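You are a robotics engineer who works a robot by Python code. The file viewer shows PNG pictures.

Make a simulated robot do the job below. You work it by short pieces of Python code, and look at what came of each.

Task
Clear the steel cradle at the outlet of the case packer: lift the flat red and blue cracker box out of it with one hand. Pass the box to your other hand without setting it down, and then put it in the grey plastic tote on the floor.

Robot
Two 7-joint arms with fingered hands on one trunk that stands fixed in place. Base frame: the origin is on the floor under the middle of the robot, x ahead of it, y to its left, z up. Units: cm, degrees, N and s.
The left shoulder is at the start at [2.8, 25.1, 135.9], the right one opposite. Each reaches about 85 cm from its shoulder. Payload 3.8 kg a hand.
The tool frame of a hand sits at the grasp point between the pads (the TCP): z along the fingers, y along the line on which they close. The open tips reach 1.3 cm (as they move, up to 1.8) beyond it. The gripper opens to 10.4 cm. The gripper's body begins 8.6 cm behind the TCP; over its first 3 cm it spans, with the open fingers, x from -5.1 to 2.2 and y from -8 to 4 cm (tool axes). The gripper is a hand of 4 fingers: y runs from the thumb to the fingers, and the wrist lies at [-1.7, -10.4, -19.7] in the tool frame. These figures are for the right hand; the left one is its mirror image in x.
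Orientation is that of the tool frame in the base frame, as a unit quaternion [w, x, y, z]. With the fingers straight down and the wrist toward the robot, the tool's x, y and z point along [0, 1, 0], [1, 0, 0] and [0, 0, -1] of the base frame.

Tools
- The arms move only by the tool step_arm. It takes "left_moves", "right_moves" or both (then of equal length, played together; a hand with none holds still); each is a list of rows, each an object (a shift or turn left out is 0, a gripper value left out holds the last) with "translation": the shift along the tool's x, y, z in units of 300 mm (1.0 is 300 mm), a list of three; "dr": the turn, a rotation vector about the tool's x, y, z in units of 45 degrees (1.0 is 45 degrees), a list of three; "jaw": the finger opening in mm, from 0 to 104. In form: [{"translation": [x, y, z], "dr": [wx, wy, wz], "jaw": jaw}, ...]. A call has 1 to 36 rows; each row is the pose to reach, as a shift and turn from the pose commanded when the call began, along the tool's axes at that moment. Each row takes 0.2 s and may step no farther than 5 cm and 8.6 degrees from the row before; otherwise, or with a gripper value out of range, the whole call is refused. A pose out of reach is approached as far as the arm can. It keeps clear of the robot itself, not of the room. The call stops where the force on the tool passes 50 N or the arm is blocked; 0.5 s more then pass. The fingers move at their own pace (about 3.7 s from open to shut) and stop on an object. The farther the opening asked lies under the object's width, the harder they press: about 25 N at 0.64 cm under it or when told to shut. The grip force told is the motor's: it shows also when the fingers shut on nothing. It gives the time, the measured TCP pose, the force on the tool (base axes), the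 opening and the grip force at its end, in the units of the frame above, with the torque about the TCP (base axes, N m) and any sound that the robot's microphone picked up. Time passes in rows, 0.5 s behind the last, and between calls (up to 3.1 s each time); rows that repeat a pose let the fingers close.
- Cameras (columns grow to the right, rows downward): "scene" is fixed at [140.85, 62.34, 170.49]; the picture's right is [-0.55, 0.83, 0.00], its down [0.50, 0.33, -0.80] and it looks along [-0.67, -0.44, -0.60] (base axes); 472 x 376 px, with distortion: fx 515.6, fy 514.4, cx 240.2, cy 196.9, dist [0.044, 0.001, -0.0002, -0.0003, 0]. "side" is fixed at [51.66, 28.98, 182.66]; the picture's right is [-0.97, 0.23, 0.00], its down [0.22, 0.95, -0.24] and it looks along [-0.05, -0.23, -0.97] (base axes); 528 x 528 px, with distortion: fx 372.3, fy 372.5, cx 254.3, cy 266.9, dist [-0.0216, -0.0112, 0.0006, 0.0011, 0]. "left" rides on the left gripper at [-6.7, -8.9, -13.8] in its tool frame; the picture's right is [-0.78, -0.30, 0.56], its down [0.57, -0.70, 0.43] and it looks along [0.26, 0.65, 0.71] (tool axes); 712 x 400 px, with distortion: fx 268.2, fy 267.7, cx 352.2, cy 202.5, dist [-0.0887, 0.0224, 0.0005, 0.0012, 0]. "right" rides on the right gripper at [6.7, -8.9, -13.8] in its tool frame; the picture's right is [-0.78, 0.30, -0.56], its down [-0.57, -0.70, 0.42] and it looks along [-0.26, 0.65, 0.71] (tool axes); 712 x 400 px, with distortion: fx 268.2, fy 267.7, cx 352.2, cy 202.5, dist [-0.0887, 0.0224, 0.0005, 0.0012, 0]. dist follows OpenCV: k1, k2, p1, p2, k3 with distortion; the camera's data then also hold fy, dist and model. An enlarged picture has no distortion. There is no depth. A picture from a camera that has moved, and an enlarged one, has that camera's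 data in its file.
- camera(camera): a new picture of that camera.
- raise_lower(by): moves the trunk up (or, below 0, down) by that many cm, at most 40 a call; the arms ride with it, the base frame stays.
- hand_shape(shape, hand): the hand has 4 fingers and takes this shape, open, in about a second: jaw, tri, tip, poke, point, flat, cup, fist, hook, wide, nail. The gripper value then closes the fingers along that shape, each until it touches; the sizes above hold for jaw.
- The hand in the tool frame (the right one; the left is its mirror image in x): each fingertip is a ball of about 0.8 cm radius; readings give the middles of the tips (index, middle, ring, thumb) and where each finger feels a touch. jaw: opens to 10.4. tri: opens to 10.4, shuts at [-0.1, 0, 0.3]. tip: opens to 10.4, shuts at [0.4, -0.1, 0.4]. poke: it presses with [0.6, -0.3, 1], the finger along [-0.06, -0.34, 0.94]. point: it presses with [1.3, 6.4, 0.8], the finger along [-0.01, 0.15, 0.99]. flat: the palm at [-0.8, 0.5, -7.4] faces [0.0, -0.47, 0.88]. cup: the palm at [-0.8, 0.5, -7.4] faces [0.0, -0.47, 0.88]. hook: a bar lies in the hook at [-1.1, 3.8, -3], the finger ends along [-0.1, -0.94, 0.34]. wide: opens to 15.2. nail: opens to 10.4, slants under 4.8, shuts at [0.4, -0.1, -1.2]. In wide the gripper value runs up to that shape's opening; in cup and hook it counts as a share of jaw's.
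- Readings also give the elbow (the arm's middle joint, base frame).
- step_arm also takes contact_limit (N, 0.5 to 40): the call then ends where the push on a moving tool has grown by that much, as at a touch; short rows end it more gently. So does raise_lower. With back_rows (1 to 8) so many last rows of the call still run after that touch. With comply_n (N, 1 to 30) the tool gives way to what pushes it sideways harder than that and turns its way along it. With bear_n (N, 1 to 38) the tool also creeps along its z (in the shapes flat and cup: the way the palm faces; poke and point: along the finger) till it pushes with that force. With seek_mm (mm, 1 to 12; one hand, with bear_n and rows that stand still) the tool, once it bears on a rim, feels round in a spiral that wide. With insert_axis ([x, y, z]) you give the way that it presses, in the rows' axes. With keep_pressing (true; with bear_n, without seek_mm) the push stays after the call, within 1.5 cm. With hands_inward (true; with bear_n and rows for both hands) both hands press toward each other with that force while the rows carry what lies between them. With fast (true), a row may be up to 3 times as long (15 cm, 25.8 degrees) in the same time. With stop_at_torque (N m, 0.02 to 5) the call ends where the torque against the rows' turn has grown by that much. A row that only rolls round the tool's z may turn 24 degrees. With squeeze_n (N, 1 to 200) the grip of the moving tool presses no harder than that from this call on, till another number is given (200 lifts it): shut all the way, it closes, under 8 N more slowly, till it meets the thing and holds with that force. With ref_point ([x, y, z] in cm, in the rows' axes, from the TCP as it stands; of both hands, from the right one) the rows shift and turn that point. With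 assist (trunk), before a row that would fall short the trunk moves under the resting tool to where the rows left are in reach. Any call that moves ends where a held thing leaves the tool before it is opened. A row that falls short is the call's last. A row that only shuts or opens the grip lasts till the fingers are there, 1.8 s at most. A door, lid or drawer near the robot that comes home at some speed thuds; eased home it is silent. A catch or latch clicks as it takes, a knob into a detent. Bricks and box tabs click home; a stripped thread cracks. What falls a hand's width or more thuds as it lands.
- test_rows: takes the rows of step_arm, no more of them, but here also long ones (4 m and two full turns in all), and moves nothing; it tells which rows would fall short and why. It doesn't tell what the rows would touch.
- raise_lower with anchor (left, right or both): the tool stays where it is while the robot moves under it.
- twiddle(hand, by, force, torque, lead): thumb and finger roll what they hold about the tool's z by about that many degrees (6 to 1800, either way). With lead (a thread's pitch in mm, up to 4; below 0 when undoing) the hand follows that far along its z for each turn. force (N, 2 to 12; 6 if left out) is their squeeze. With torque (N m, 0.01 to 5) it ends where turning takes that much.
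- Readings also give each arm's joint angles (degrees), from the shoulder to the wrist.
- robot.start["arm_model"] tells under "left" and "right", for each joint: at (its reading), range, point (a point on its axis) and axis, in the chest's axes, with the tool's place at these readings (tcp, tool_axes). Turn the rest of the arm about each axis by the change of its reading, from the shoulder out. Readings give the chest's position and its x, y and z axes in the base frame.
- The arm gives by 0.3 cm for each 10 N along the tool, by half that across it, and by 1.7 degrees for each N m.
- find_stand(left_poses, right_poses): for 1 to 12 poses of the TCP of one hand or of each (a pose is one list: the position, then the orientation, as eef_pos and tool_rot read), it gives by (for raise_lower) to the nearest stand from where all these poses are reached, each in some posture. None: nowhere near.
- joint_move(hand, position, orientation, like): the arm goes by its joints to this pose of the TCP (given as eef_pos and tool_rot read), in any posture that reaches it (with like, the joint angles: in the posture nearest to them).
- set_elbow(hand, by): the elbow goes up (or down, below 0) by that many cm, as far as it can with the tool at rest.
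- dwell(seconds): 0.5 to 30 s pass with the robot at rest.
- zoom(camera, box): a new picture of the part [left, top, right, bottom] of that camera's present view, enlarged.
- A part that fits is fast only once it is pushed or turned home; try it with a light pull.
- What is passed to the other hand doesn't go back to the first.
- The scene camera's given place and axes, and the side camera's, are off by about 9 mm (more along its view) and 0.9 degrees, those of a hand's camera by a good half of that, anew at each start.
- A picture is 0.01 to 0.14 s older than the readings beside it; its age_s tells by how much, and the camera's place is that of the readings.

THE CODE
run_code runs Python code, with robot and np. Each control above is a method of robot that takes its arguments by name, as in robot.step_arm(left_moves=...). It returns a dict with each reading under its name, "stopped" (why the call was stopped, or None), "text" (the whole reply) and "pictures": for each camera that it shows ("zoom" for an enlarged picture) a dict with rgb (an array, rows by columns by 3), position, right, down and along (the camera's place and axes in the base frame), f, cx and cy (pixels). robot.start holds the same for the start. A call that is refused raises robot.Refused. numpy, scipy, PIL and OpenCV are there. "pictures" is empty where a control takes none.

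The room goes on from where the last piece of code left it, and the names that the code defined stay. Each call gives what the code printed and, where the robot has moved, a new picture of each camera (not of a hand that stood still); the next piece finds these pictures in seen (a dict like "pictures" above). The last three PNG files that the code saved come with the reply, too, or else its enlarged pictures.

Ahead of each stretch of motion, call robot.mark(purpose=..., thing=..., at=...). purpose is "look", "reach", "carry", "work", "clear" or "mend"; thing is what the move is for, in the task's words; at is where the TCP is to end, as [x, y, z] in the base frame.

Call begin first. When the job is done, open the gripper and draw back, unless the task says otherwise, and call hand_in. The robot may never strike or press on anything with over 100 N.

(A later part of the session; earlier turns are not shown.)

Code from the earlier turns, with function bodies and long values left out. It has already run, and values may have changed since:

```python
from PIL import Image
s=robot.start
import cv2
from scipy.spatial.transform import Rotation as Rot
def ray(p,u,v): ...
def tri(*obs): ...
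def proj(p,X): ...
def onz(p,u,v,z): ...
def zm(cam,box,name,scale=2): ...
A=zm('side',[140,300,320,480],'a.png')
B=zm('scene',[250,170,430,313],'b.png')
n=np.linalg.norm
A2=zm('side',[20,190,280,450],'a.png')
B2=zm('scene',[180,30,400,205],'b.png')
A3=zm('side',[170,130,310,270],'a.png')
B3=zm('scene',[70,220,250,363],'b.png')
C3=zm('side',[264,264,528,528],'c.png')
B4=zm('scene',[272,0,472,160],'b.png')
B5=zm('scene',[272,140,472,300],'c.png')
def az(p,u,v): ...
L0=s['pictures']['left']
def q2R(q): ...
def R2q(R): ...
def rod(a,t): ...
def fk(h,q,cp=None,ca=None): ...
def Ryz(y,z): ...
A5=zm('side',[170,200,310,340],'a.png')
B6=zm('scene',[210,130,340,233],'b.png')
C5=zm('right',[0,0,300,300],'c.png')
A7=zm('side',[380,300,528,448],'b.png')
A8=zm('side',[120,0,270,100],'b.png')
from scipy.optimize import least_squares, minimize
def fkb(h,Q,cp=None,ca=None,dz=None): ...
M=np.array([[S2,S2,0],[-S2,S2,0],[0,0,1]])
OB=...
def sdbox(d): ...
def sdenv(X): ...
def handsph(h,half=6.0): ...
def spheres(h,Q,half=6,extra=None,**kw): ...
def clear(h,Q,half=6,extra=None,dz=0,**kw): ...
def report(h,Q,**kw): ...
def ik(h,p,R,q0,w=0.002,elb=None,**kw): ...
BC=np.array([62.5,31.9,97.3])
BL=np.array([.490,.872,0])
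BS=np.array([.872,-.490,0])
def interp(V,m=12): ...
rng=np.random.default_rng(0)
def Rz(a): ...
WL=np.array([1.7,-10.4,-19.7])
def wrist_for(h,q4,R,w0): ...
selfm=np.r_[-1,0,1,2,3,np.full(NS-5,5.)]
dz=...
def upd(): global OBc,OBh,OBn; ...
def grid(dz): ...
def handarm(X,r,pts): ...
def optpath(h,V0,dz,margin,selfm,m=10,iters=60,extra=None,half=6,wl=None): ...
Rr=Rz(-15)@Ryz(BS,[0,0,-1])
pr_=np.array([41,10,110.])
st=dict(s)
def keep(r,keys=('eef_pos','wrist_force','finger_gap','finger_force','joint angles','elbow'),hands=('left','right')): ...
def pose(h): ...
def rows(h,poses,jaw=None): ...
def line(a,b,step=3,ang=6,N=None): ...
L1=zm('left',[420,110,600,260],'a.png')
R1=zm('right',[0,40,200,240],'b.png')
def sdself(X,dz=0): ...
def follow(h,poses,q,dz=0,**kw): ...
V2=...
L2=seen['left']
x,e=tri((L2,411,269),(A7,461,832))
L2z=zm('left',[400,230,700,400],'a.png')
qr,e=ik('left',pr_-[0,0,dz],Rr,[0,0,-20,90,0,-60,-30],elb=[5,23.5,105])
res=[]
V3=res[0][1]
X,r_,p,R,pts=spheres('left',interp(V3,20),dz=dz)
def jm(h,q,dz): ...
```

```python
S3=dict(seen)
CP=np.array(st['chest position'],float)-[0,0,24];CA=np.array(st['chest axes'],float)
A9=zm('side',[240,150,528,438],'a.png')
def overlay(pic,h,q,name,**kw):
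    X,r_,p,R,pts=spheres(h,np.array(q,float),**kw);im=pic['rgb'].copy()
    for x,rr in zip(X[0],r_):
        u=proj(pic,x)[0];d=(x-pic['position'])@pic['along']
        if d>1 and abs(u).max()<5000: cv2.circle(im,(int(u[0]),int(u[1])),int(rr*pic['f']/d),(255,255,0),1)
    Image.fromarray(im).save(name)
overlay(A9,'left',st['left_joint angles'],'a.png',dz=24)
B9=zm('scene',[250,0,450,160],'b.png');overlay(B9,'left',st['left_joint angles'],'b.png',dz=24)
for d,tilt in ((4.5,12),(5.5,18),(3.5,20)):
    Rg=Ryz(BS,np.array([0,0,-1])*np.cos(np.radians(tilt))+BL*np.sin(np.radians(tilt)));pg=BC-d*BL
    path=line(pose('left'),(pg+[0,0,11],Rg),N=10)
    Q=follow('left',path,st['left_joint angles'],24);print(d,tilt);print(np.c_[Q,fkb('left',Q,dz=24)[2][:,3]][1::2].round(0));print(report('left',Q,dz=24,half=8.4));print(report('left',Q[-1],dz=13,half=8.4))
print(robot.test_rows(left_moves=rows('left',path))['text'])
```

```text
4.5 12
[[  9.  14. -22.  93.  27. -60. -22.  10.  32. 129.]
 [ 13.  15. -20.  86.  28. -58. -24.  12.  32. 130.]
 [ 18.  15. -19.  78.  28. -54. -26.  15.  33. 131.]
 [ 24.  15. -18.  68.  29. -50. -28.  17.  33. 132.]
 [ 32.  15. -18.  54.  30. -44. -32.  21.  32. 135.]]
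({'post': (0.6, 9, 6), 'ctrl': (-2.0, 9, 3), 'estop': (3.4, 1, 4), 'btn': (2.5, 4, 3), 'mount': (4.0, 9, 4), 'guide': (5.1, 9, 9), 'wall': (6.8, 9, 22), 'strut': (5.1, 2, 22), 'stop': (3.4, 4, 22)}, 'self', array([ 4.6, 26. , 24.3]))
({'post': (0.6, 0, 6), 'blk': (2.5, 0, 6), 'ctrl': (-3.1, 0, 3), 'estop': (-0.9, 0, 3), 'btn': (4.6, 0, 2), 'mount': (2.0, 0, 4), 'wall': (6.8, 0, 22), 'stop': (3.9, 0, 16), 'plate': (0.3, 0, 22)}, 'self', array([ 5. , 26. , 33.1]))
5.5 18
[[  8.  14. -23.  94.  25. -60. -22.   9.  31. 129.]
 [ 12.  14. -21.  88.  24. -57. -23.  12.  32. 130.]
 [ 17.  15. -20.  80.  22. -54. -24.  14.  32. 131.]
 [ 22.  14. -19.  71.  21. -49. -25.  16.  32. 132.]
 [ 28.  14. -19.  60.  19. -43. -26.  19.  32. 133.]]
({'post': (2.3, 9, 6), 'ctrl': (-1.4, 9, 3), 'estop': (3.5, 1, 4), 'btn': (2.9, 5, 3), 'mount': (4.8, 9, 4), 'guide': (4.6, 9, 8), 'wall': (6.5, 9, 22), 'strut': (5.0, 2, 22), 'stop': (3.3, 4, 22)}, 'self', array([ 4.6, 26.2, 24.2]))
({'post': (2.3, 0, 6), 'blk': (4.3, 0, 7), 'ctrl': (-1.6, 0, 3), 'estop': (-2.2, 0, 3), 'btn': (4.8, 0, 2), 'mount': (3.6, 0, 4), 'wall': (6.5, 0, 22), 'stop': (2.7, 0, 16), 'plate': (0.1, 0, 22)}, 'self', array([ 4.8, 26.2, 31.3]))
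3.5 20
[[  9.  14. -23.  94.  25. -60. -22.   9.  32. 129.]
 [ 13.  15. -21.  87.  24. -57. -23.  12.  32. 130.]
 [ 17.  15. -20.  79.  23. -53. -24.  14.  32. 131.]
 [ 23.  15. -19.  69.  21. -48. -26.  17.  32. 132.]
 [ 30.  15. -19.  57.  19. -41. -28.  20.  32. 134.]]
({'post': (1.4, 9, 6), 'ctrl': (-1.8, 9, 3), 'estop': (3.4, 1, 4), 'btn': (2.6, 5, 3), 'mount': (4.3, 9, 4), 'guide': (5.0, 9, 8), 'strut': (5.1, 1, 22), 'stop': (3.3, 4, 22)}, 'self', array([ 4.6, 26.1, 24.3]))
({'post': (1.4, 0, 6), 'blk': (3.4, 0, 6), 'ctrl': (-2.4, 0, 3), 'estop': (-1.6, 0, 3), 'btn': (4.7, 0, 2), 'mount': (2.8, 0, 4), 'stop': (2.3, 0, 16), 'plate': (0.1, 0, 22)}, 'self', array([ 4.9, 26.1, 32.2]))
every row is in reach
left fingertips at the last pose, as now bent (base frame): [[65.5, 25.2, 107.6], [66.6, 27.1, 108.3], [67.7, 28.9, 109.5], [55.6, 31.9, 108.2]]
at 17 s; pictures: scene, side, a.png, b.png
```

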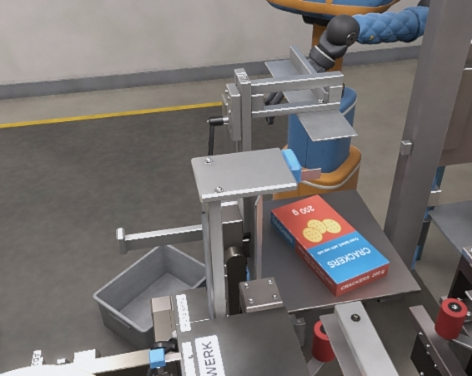

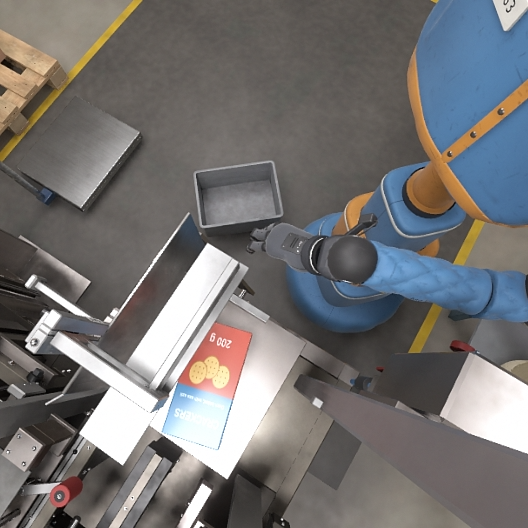

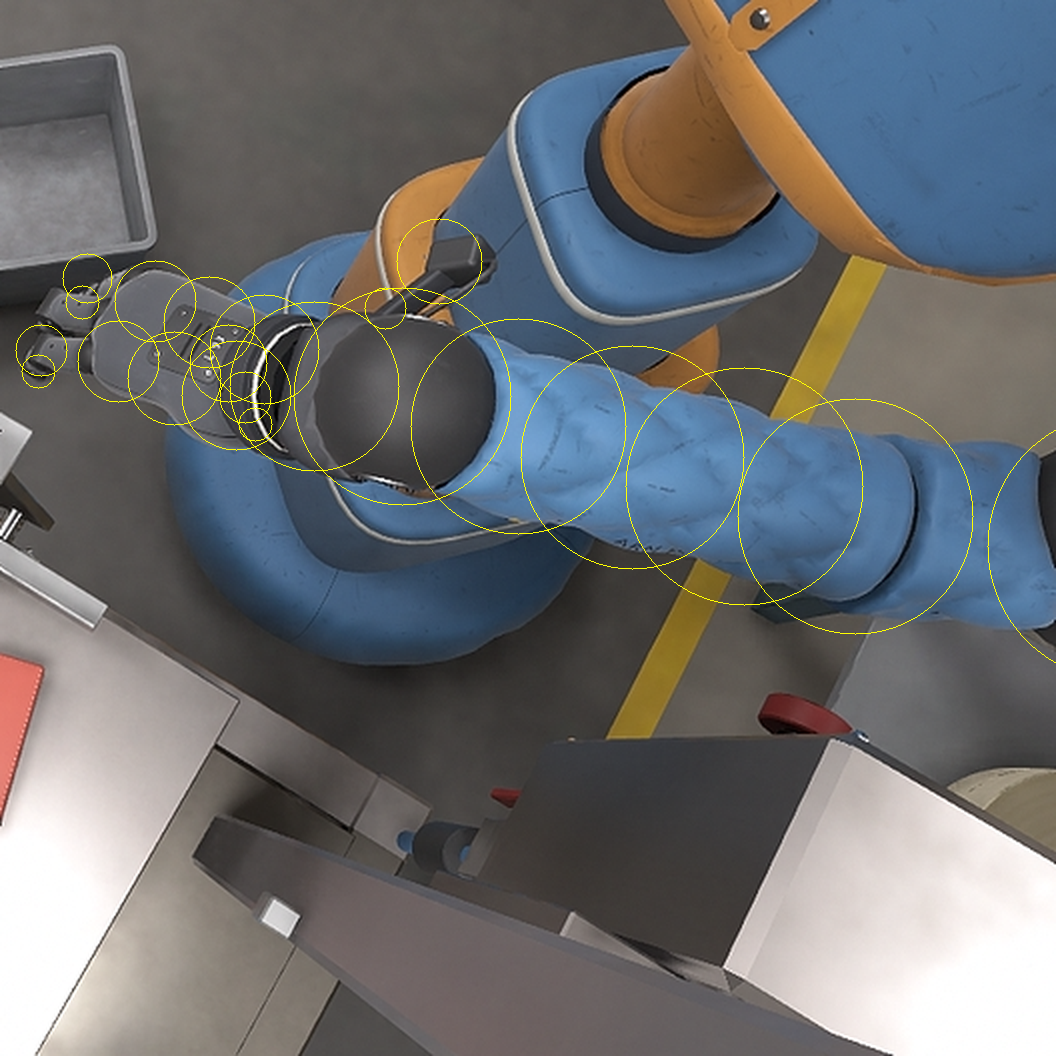

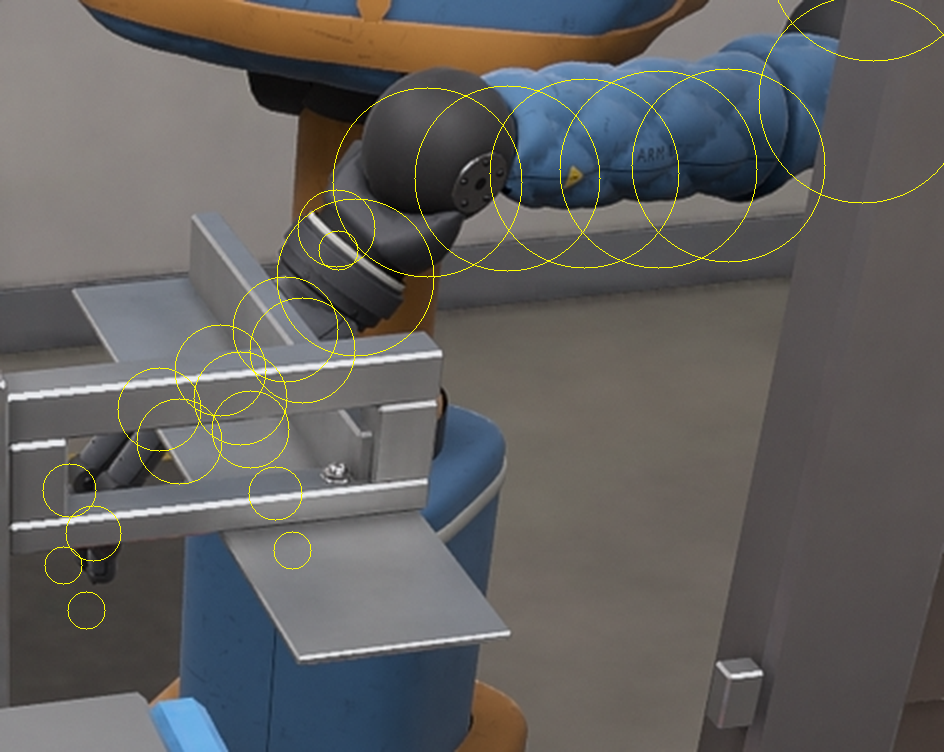

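```python
L3=zm('left',[170,270,410,400],'a.png')
L3b=zm('left',[440,130,640,245],'b.png')
R3=zm('right',[130,280,350,400],'c.png')
stL3=dict(st)
```

```text
at 17 s; pictures: a.png, b.png, c.png
```

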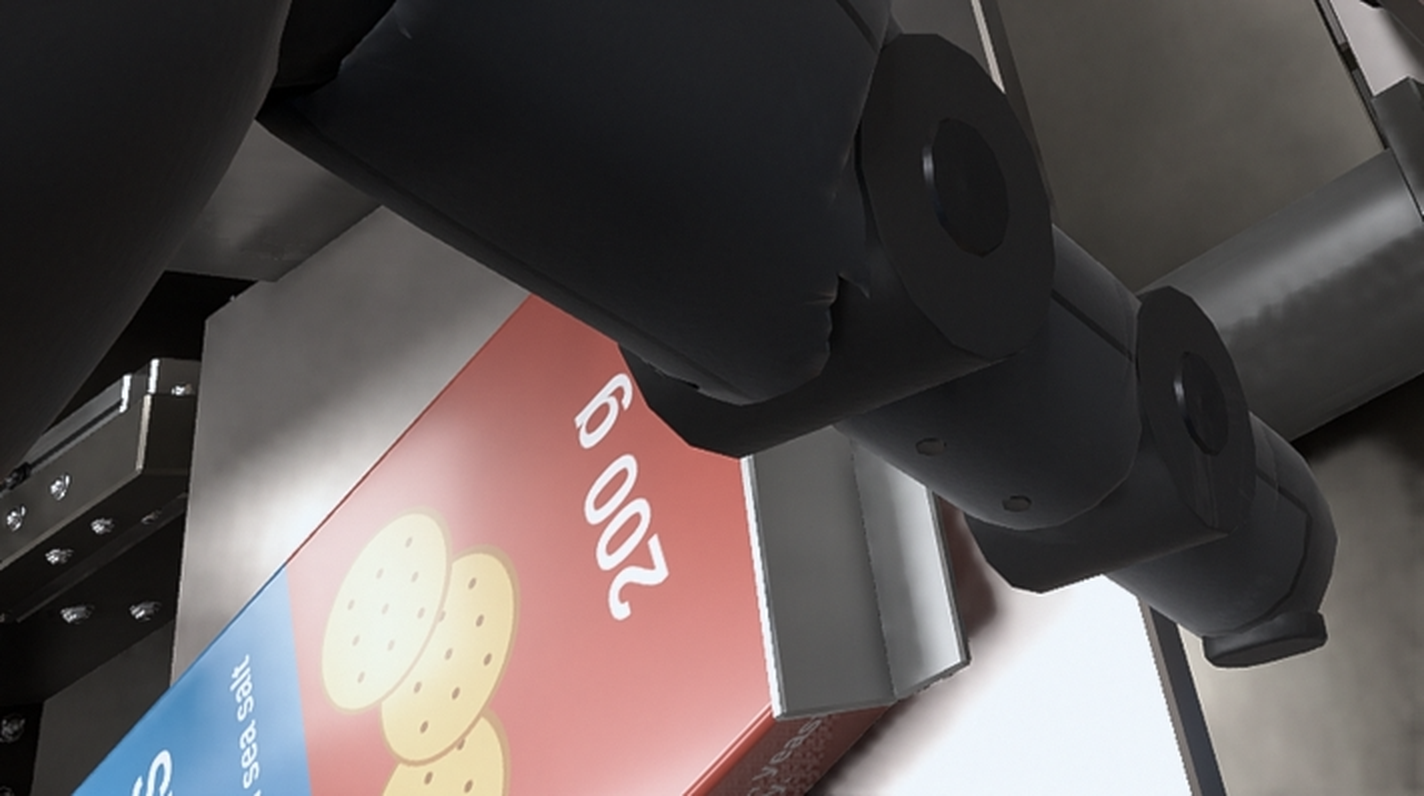

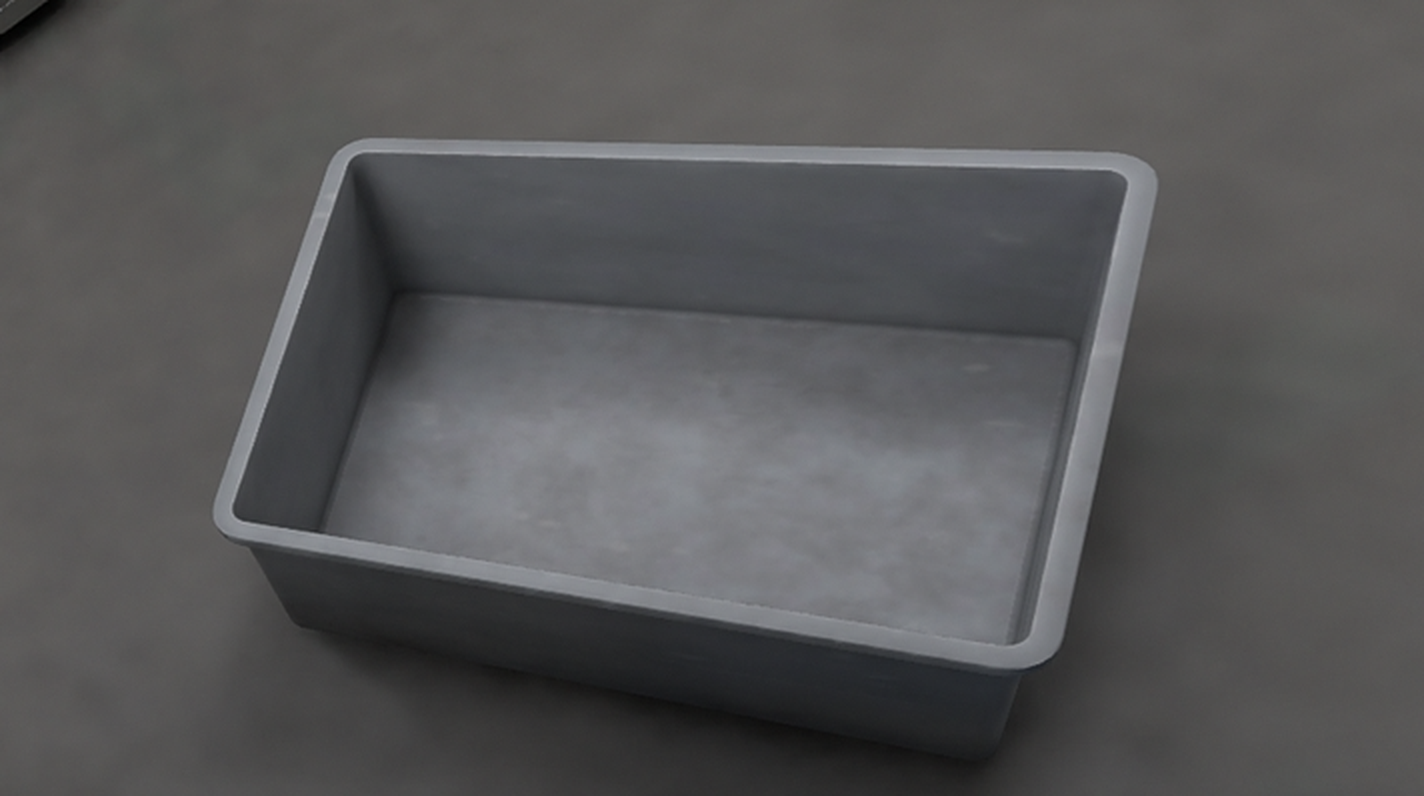

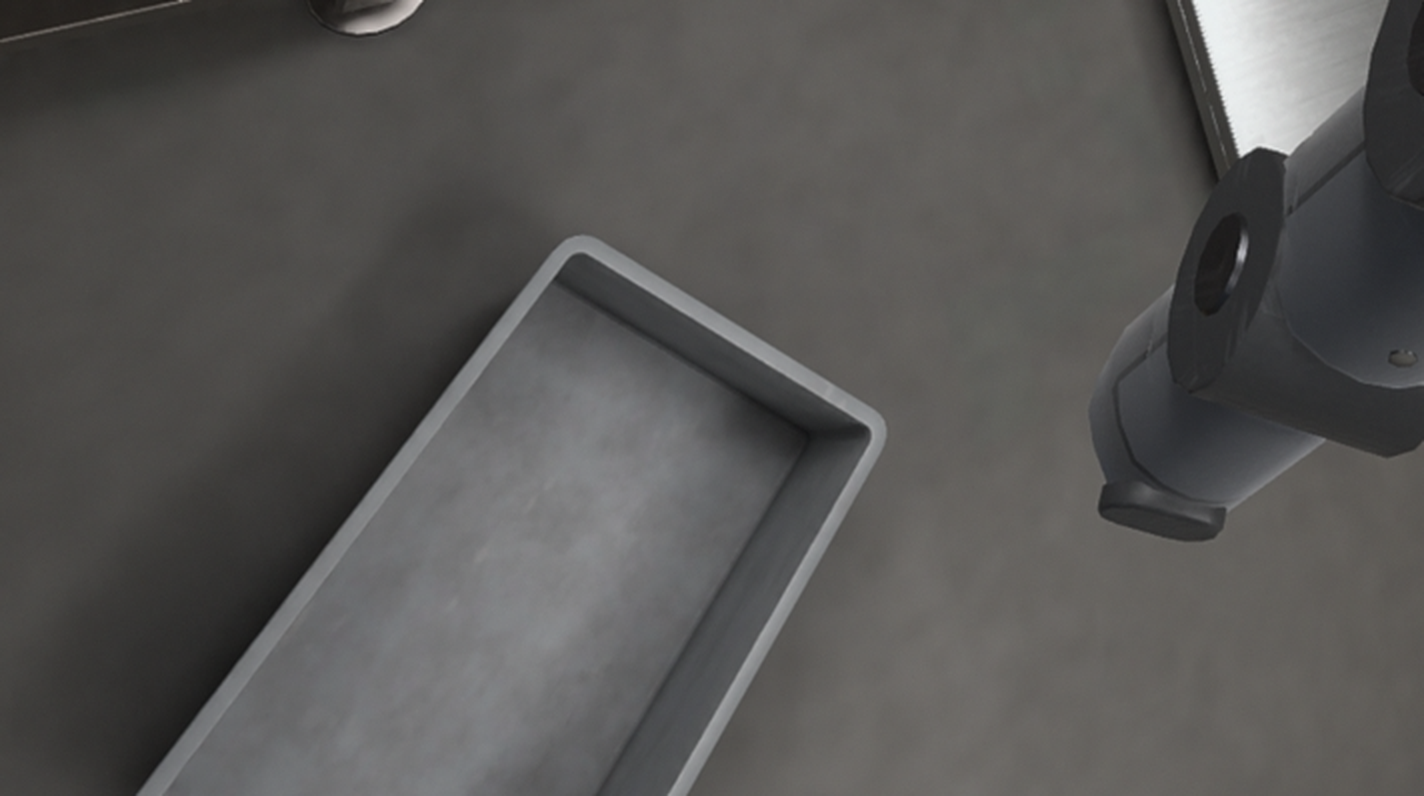

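```python
def tp(d,h,v): return np.array(d[h+'_eef_pos'])+q2R(d[h+'_tool_rot'])@np.array(v)
CAMS=['scene','side','left','right']
def corr(pic,c,E):
    e=E[CAMS.index(c)];Rc=np.stack([pic['right'],pic['down'],pic['along']],1)
    q=dict(pic);q['position']=np.array(pic['position'])+Rc@e[:3];R2=Rc@Rot.from_rotvec(np.radians(e[3:])).as_matrix()
    q['right'],q['down'],q['along']=R2.T;return q
known=[(tp(stL3,'left',[1.7,-10.4,-19.7]),[('side',A9,406,403),('scene',B9,440,144)]),
(tp(s,'right',s['right_fingertips'][3]),[('side',A8,681,494)]),(tp(s,'right',s['right_fingertips'][0]),[('side',A8,276,613)]),
(tp(s,'left',s['left_fingertips'][0]),[('scene',B5,853,180)]),(tp(s,'left',s['left_fingertips'][1]),[('scene',B5,904,202)]),
(tp(stL3,'left',stL3['left_fingertips'][3]),[('left',L3,1250,555)]),(tp(stL3,'right',stL3['right_fingertips'][3]),[('right',R3,1180,425)]),
(tp(s,'left',s['left_fingertips'][0]),[('left',L0,676/2,384/2)]),(tp(s,'right',s['right_fingertips'][0]),[('right',C5,991,490)])]
unk={'red_L':[('side',A,659,191),('scene',B,357,129)],
'blue_L':[('side',A,462,877),('scene',B,731,484),('left',L1,439,531)],
'blue_R':[('side',A,132,771),('scene',B,458,598),('left',L1,423,298)],
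'mid_L':[('side',A,550,578),('scene',B,558,320),('left',L1,720,496)],
'mid_R':[('side',A,226,481),('scene',B,301,417),('left',L1,675,241),('right',R1,82,193),('left',L3,285,565)],
'red_R':[('scene',B,112,213),('right',R1,208,438),('left',L2z,98,34)],
'cr':[('side',A,345,419),('scene',B,329,339),('left',L1,778,290),('left',L3,385,609)],
'plate_far_L':[('side',A,514,1046),('scene',B,893,626),('left',L1,337,651)],
'stop':[('side',A5,730,918),('scene',B6,806,281)],
'wall':[('side',A5,145,95),('right',R1,325,430)],
'ctrlSW':[('left',L2z,376,104),('side',A7,667,385)],'ctrlNE':[('left',L2z,53,168),('side',A7,461,832)],'estop':[('left',L2z,655,512),('side',A7,575,330)],
'blk':[('side',C3,207,538),('scene',B4,637,668)],
'guide_near_R':[('side',A2,767,217),('scene',B2,364,137)],'guide_far_R':[('side',A2,248,983),('scene',B2,571,473)],'screw':[('side',A2,65,613),('scene',B2,277,204)],
'bar':[('side',A2,55,367),('scene',B3,262,68),('right',R1,935,220)],
't_far_R':[('side',A3,191,321),('left',L2z,684,55),('scene',B3,129,400),('left',L3b,350,150),('right',R3,878,426)],
't_far_L':[('side',A3,240,726),('left',L2z,556,193),('scene',B3,387,582),('left',L3b,228,522),('right',R3,580,245)],
't_near_L':[('side',A3,843,640),('left',L2z,955,388),('left',L3b,1035,650)],
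't_near_R':[('side',A3,773,245),('left',L2z,1094,201),('left',L3b,1135,170)],
'tf_near_R':[('side',A3,754,378),('scene',B3,510,280),('left',L3b,1074,342)],
'tf_far_R':[('side',A3,245,449),('left',L3b,397,294),('right',R3,808,433),('left',L2z,694,144)]}
def BA():
    names=list(unk);X0=np.array([tri(*[o[1:] for o in unk[k]])[0] for k in names])
    def f(x):
        E=x[:24].reshape(4,6);X=x[24:].reshape(-1,3);r=[(E/np.array([[.6,.6,.9,.6,.6,.6]]*2+[[.35,.35,.5,.35,.35,.35]]*2)).ravel()]
        for Pt,obs,sg in [(a,b,.15) for a,b in known]+[(X[i],unk[k],.4 if k=='estop' else .06) for i,k in enumerate(names)]:
            for c,pic,u,v in obs:
                o,d=ray(corr(pic,c,E),u,v);w=Pt-o
                r.append((w-d*(w@d))/(sg+(0.0025 if c in('left','right') else 0.0007)*n(w)))
        for k in names:
            if k.startswith('tf_'): r.append([(X[names.index(k),2]-0.5)/0.5])
        return np.concatenate(r)
    r=least_squares(f,np.r_[np.zeros(24),X0.ravel()],max_nfev=8)
    return r.x[:24].reshape(4,6),dict(zip(names,r.x[24:].reshape(-1,3))),r.cost
E,PP,c=BA();print(c);print(E.round(2))
for k,v in PP.items(): print(k,v.round(2),(M@v).round(1))
```

```text
16.91401981083633
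[[-0.16  1.15 -1.53 -0.38 -0.53  0.79]
 [-0.22 -0.17  0.06 -0.02 -0.02  0.12]
 [ 0.25 -0.54  0.22  0.5   0.23  0.03]
 [ 0.39 -0.02  0.02 -0.41 -0.08 -0.08]]
red_L [51.17 23.35 96.34] [ 52.7 -19.7  96.3]
blue_L [63.93 45.85 96.4 ] [ 77.6 -12.8  96.4]
blue_R [75.07 39.54 96.43] [ 81.  -25.1  96.4]
mid_L [58.53 36.42 96.37] [ 67.1 -15.6  96.4]
mid_R [69.71 30.2  96.55] [ 70.6 -27.9  96.5]
red_R [62.41 17.22 96.43] [ 56.3 -32.   96.4]
cr [64.88 29.01 96.52] [ 66.4 -25.4  96.5]
plate_far_L [63.75 52.85 92.37] [82.4 -7.7 92.4]
stop [ 47.57  22.05 101.31] [ 49.2 -18.  101.3]
wall [ 57.54   1.28 119.62] [ 41.6 -39.8 119.6]
ctrlSW [ 21.96  35.49 129.97] [ 40.6   9.6 130. ]
ctrlNE [ 28.89  42.48 129.96] [ 50.5   9.6 130. ]
estop [ 15.28  35.71 114.79] [ 36.1  14.5 114.8]
blk [ 42.63  39.16 111.46] [ 57.8  -2.5 111.5]
guide_near_R [ 54.98  10.5  127.98] [ 46.3 -31.5 128. ]
guide_far_R [ 77.72  33.27 128.  ] [ 78.5 -31.4 128. ]
screw [ 78.23  20.74 135.86] [ 70.  -40.7 135.9]
bar [ 94.21   2.78 106.37] [ 68.6 -64.7 106.4]
t_far_R [ 60.07 -63.16  17.31] [ -2.2 -87.1  17.3]
t_far_L [ 62.32 -35.3   17.34] [ 19.1 -69.   17.3]
t_near_L [ 24.24 -32.35  17.07] [ -5.7 -40.   17.1]
t_near_R [ 22.02 -59.89  17.44] [-26.8 -57.9  17.4]
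tf_near_R [ 22.81 -59.33   0.17] [-25.8 -58.1   0.2]
tf_far_R [ 59.19 -62.07   0.52] [ -2.  -85.7   0.5]
at 17 s; pictures: none, as the robot has not moved
```

```python
cs=lambda pic,c:corr(pic,c,E)
def vtri(*obs):
    Aa=[];b=[]
    for pic,u,v in obs:
        o,d=ray(pic,u,v);nn=np.array([-d[1],d[0]])/n(d[:2]);Aa.append(nn);b.append(nn@o[:2])
    x=np.linalg.lstsq(np.array(Aa),np.array(b),rcond=None)[0];return x.round(1),(M[:2,:2]@x).round(1)
print('post corner',vtri((cs(C3,'side'),700,625),(cs(B4,'scene'),670,370)))
print('box bottom',[onz(cs(B,'scene'),453,668,z) for z in (92.4,92.7,93)],[onz(cs(L1,'left'),461,566,z) for z in (92.4,92.7,93)])
print('guide near L',M@onz(cs(A2,'side'),931,317,128))
print('hem',[onz(cs(A9,'side'),*uv,130) for uv in [(665,0),(750,150),(830,235),(1010,283)]])
OB.update({'plate':([47.8,-39,85],[82.5,-7.5,92.7]),'stop':([47,-39,98.5],[49.5,-17.8,101.5]),'guide':([46.2,-31.6,127.6],[78.6,-23.9,131.5]),'beam':([67.3,-42,128],[70,-23.5,135]),'wall':([41.6,-41,92],[82,-39.4,119.8]),'strut':([39.5,-47,62],[42,-26,99.5]),
'ctrl':([40.1,9,98],[51,42,130.3]),'estop':([35.2,11.8,111.5],[41,17.4,118]),'btn':([38.5,21,102],[41,42,128]),'blk':([56.5,-3.5,108],[59,-1,112])});upd()
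def spheres(h,Q,half=6,extra=None,**kw):
    p,R,pts=fkb(h,Q,**kw)
    H=handsph(h,half)
    if extra is not None: H=np.vstack([H,extra])
    X=[pts[:,1]+(pts[:,3]-pts[:,1])*f for f in (.35,.55,.78,1)]+[pts[:,4]+(pts[:,5]-pts[:,4])*f for f in (-.15,.15,.45,.72,1)]
    r=[5.5,5.5,5,4.8,4,4,3.8,3.7,4]
    X=np.concatenate([np.stack(X,1),p[:,None]+np.einsum('nij,kj->nki',R,H[:,:3])],1)
    return X,np.r_[r,H[:,3]],p,R,pts
BC=(PP['red_L']+PP['red_R']+PP['blue_L']+PP['blue_R'])/4;BC[2]=94.55
BL=PP['blue_L']+PP['blue_R']-PP['red_L']-PP['red_R'];print(n(BL)/2,n(PP['mid_L']-PP['mid_R']));BL[2]=0;BL/=n(BL);BS=np.array([BL[1],-BL[0],0])
d,tilt=4.8,15
Rg=Ryz(BS,np.array([0,0,-1])*np.cos(np.radians(tilt))+BL*np.sin(np.radians(tilt)));pg=BC-d*BL;pg[2]=94.0
print(pg,pg+Rg@WL)
pm=pg+[-2.5,-3,12]
for ey in (22,25,28,31):
    q,e=ik('left',pm-[0,0,24],Rg,[25,0,0,65,10,-50,-40],elb=[17,ey,108]);print(q.round(0),fkb('left',q,dz=24)[2][0,3].round(1),report('left',interp([st['left_joint angles'],q],20),dz=24,half=8.4))
    q2=follow('left',line((pm,Rg),(pg+[0,0,9],Rg),N=3),q,24)[-1];print('   grasp',q2.round(0),fkb('left',q2,dz=15)[2][0,3].round(1),report('left',q2,dz=15,half=8.4))
```

```text
post corner (array([38.8, 37. ]), array([53.6, -1.2]))
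box bottom [array([74.77, 39.62, 92.4 ]), array([75.03, 39.71, 92.7 ]), array([75.29, 39.8 , 93.  ])] [array([64.02, 45.87, 92.4 ]), array([63.87, 45.89, 92.7 ]), array([63.72, 45.9 , 93.  ])]
guide near L [ 46.35084951 -23.97799095 128.        ]
hem [array([ 18.34,   3.62, 130.  ]), array([ 17.2 ,  11.22, 130.  ]), array([ 15.29,  15.64, 130.  ]), array([  8.78,  19.36, 130.  ])]
25.761100453239752 12.78717612723463
[60.77649779 27.315981   94.        ] [ 50.02487769  29.43993307 113.46873115]
[ 26.  -5.  13.  58.   7. -46. -51.] [ 18.6  22.7 132.1] ({'ctrl': (4.4, 8, 4), 'estop': (6.0, 2, 4), 'guide': (4.6, 9, 9), 'wall': (6.0, 20, 22), 'stop': (6.8, 8, 22)}, 'self', array([ 1.5, 24.7, 24.2]))
   grasp [ 36.   0.  14.  34.  14. -34. -58.] [ 23.3  25.8 126.4] ({'post': (5.2, 0, 6), 'blk': (6.0, 0, 7), 'ctrl': (4.2, 0, 3), 'wall': (6.4, 0, 22), 'stop': (2.7, 0, 16), 'plate': (-0.3, 0, 22)}, 'self', array([ 2.8, 24.5, 31.4]))
[ 25.   0.   3.  58.  11. -45. -43.] [ 18.3  25.1 131.9] ({'ctrl': (3.7, 10, 4), 'estop': (5.9, 3, 4), 'guide': (4.7, 10, 9), 'wall': (6.0, 20, 22), 'stop': (5.7, 9, 22)}, 'self', array([ 2.5, 25.3, 24.2]))
   grasp [ 35.   3.   4.  34.  19. -33. -52.] [ 23.1  27.  126.4] ({'post': (4.6, 0, 6), 'blk': (5.7, 0, 7), 'ctrl': (3.0, 0, 3), 'wall': (6.4, 0, 22), 'stop': (2.7, 0, 16), 'plate': (-0.3, 0, 22)}, 'self', array([ 3.2, 24.8, 31.9]))
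[ 25.   5.  -7.  58.  15. -44. -35.] [ 18.3  27.6 132. ] ({'post': (6.2, 20, 6), 'ctrl': (2.6, 13, 4), 'estop': (5.8, 4, 4), 'guide': (4.8, 10, 9), 'wall': (6.0, 20, 22), 'stop': (4.7, 11, 22)}, 'self', array([ 3.3, 25.7, 24.2]))
   grasp [ 36.   6.  -7.  34.  25. -32. -46.] [ 23.1  28.2 126.5] ({'post': (4.0, 0, 6), 'blk': (5.4, 0, 7), 'ctrl': (1.8, 0, 3), 'estop': (7.0, 0, 3), 'mount': (7.0, 0, 5), 'wall': (6.4, 0, 22), 'stop': (2.7, 0, 16), 'plate': (-0.3, 0, 22)}, 'self', array([ 3.6, 25. , 32.7]))
[ 26.  10. -16.  58.  18. -42. -27.] [ 18.6  29.8 132.5] ({'post': (5.2, 20, 6), 'ctrl': (1.2, 16, 4), 'estop': (5.7, 4, 4), 'btn': (6.9, 6, 3), 'guide': (4.9, 10, 9), 'wall': (5.8, 15, 22), 'stop': (3.9, 12, 22)}, 'self', array([ 4.1, 26. , 24.2]))
   grasp [ 36.   9. -17.  34.  30. -30. -41.] [ 23.2  29.3 126.7] ({'post': (3.4, 0, 6), 'blk': (5.2, 0, 7), 'ctrl': (0.8, 0, 3), 'estop': (6.7, 0, 3), 'mount': (5.9, 0, 4), 'wall': (6.4, 0, 22), 'stop': (2.7, 0, 16), 'plate': (-0.3, 0, 22)}, 'self', array([ 4. , 25.2, 33.6]))
at 17 s; pictures: none, as the robot has not moved
```

```python
pg[2]=94.5
pm=pg+[-3.2,-4.2,12]
qm,e=ik('left',pm-[0,0,24],Rg,[25,0,0,65,10,-50,-40],elb=[17,23,108]);print(qm.round(0),report('left',interp([st['left_joint angles'],qm],20),dz=24,half=8.4))
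robot.mark(purpose='reach',thing='flat red and blue cracker box',at=pg.round(1).tolist())
r=keep(robot.hand_shape(shape='wide',hand='left'),keys=('fingertips','finger_gap'),hands=('left',))
r=jm('left',qm,24)
```

```text
[ 23.  -4.   7.  62.   7. -47. -45.] ({'ctrl': (4.6, 8, 4), 'estop': (6.0, 2, 4), 'guide': (4.3, 12, 9), 'wall': (5.6, 20, 22), 'stop': (6.3, 13, 20)}, 'self', array([ 1.6, 25. , 24.2]))
t 18.2 stopped: None chest [0.39, -0.11, 159.75] [1.0, 0.0, -0.0017] [-74.9, 0.7]
  left {'fingertips': [[-1.59, 8.22, -1.42], [1.13, 8.35, -1.18], [3.73, 7.89, -1.29], [0.03, -7.88, -0.89]], 'finger_gap': 14.34}
t 20.3 stopped: None chest [0.45, -0.1, 159.76] [1.0, 0.0, -0.002] [-74.9, 0.7]
  left {'eef_pos': [57.57, 22.98, 106.35], 'wrist_force': [0.3, 0.8, -0.7], 'finger_gap': 15.1, 'finger_force': 0.0, 'joint angles': [22.5, 0.1, 0.4, 63.1, 9.8, -47.1, -39.3], 'elbow': [17.18, 24.83, 131.16]}
at 20 s; pictures: scene, left, side
```

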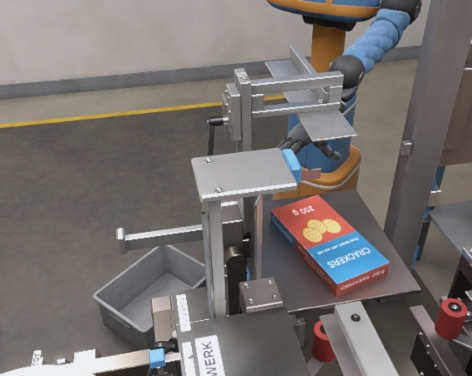

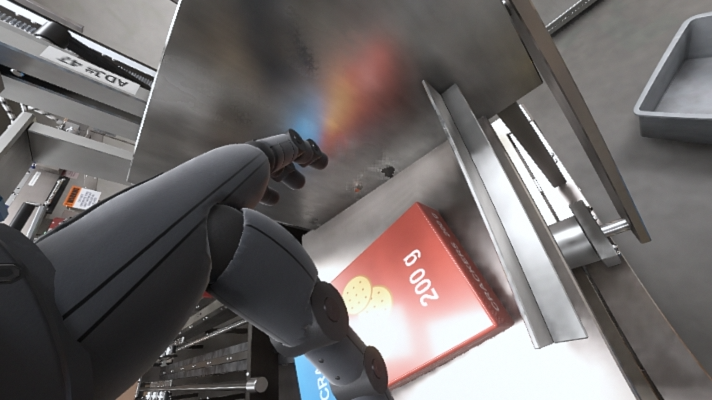

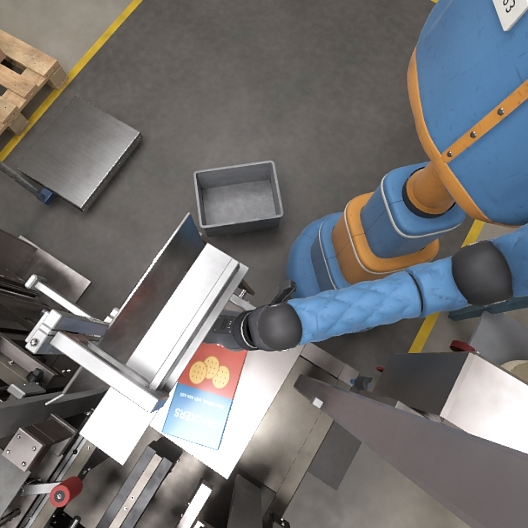

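```python
stL4=dict(st);print(st['left_fingertips'],st['left_tool_rot'])
L4=zm('left',[290,185,600,400],'a.png')
A10=zm('side',[160,230,400,470],'b.png')
B10=zm('scene',[240,40,420,220],'c.png')
for k in ('red_L','red_R','mid_L','stop'): print(k,proj(cs(L4,'left'),PP[k]).round(0))
w=tp(st,'left',WL);print(proj(cs(A10,'side'),w),proj(cs(B10,'scene'),w))
print([proj(cs(B10,'scene'),tp(st,'left',t)).round(0) for t in st['left_fingertips']])
```

```text
[[-1.52, 8.3, -1.45], [1.15, 8.39, -1.3], [3.72, 8.27, -1.66], [-0.02, -8.39, -1.42]] [-0.065, 0.858, 0.498, 0.111]
red_L [[883. 497.]]
red_R [[582.  63.]]
mid_L [[412. 757.]]
stop [[1049.  591.]]
[[532.69255765 419.49778973]] [[537.96909902 137.89483974]]
[array([[218., 561.]]), array([[242., 579.]]), array([[269., 587.]]), array([[505., 485.]])]
at 20 s; pictures: a.png, b.png, c.png
```

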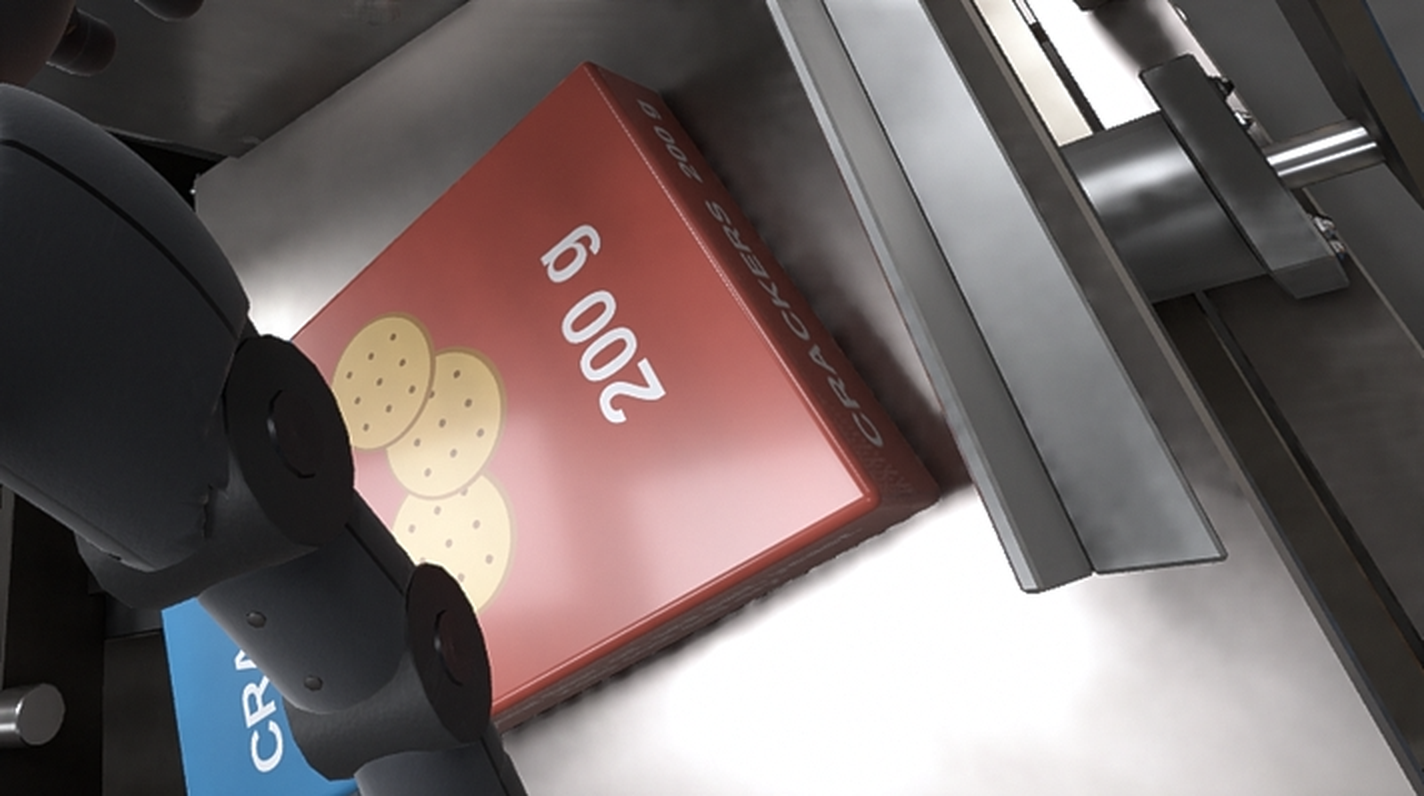

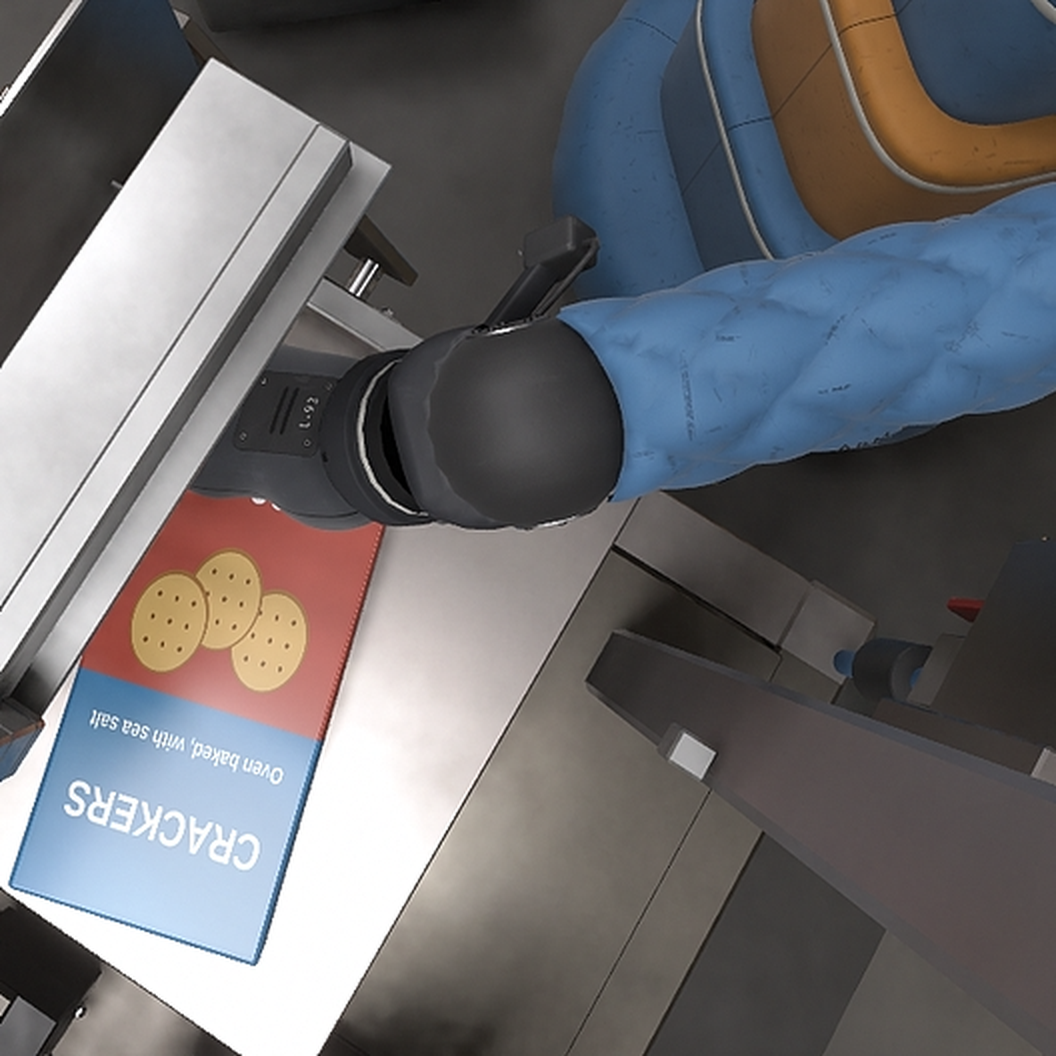

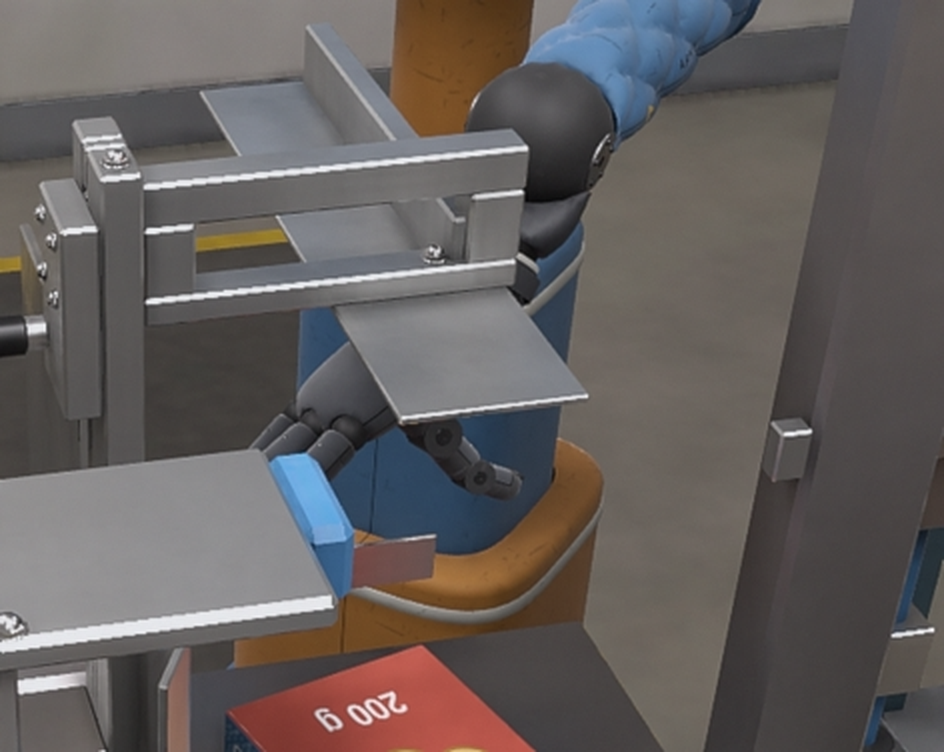

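```python
def ontool(pic,c,d,h,u,v,x):
    o,dd=ray(cs(pic,c),u,v);p=np.array(d[h+'_eef_pos']);R=q2R(d[h+'_tool_rot']);o=R.T@(o-p);dd=R.T@dd
    return (o+dd*(x-o[0])/dd[0]).round(2)
print('wide thumb scene',[ontool(B10,'scene',st,'left',*a) for a in [(506,485,0),(480,477,.9),(443,437,1.1)]])
print('wide thumb cam',[ontool(L4,'left',st,'left',*a) for a in [(460,645,-.9),(295,432,-1.1)]])
print('jaw thumb cam',[ontool(L3,'left',stL3,'left',*a) for a in [(1250,555,0),(1202,402,-.9),(968,185,-1.1)]])
print('jaw thumb side',[ontool(A8,'side',s,'right',*a) for a in [(681,494,0),(657,463,.9),(607,385,1.1),(520,230,0)]])
print('jaw index side',[ontool(A8,'side',s,'right',*a) for a in [(276,613,1.16),(286,587,2.05),(296,512,2.1),(305,340,1.1)]])
print('jaw middle side',[ontool(A8,'side',s,'right',*a) for a in [(221,527,-.2),(203,441,-.1),(270,265,-1.1)]])
L5=zm('left',[220,105,360,215],'a.png')
print([proj(cs(L5,'left'),tp(st,'left',t)).round(0) for t in st['left_fingertips']])
```

```text
wide thumb scene [array([ 0.  , -8.47, -1.44]), array([ 0.9 , -6.27, -2.72]), array([ 1.1 , -4.04, -5.57])]
wide thumb cam [array([-0.9 , -6.56, -1.94]), array([-1.1 , -4.34, -4.59])]
jaw thumb cam [array([ 0.  , -6.19, -0.05]), array([-0.9 , -5.34, -1.77]), array([-1.1 , -4.03, -4.68])]
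jaw thumb side [array([ 0.  , -5.94,  0.36]), array([ 0.9 , -5.31, -1.78]), array([ 1.1 , -4.27, -4.77]), array([-0.  , -2.81, -8.66])]
jaw index side [array([1.16, 5.93, 0.45]), array([ 2.05,  5.34, -1.31]), array([ 2.1 ,  4.46, -3.74]), array([ 1.1 ,  3.02, -7.8 ])]
jaw middle side [array([-0.2 ,  6.74, -1.41]), array([-0.1 ,  6.41, -4.33]), array([-1.1 ,  3.47, -8.05])]
[array([[938., 409.]]), array([[774., 552.]]), array([[598., 673.]]), array([[1394., 2325.]])]
at 20 s; pictures: a.png
```

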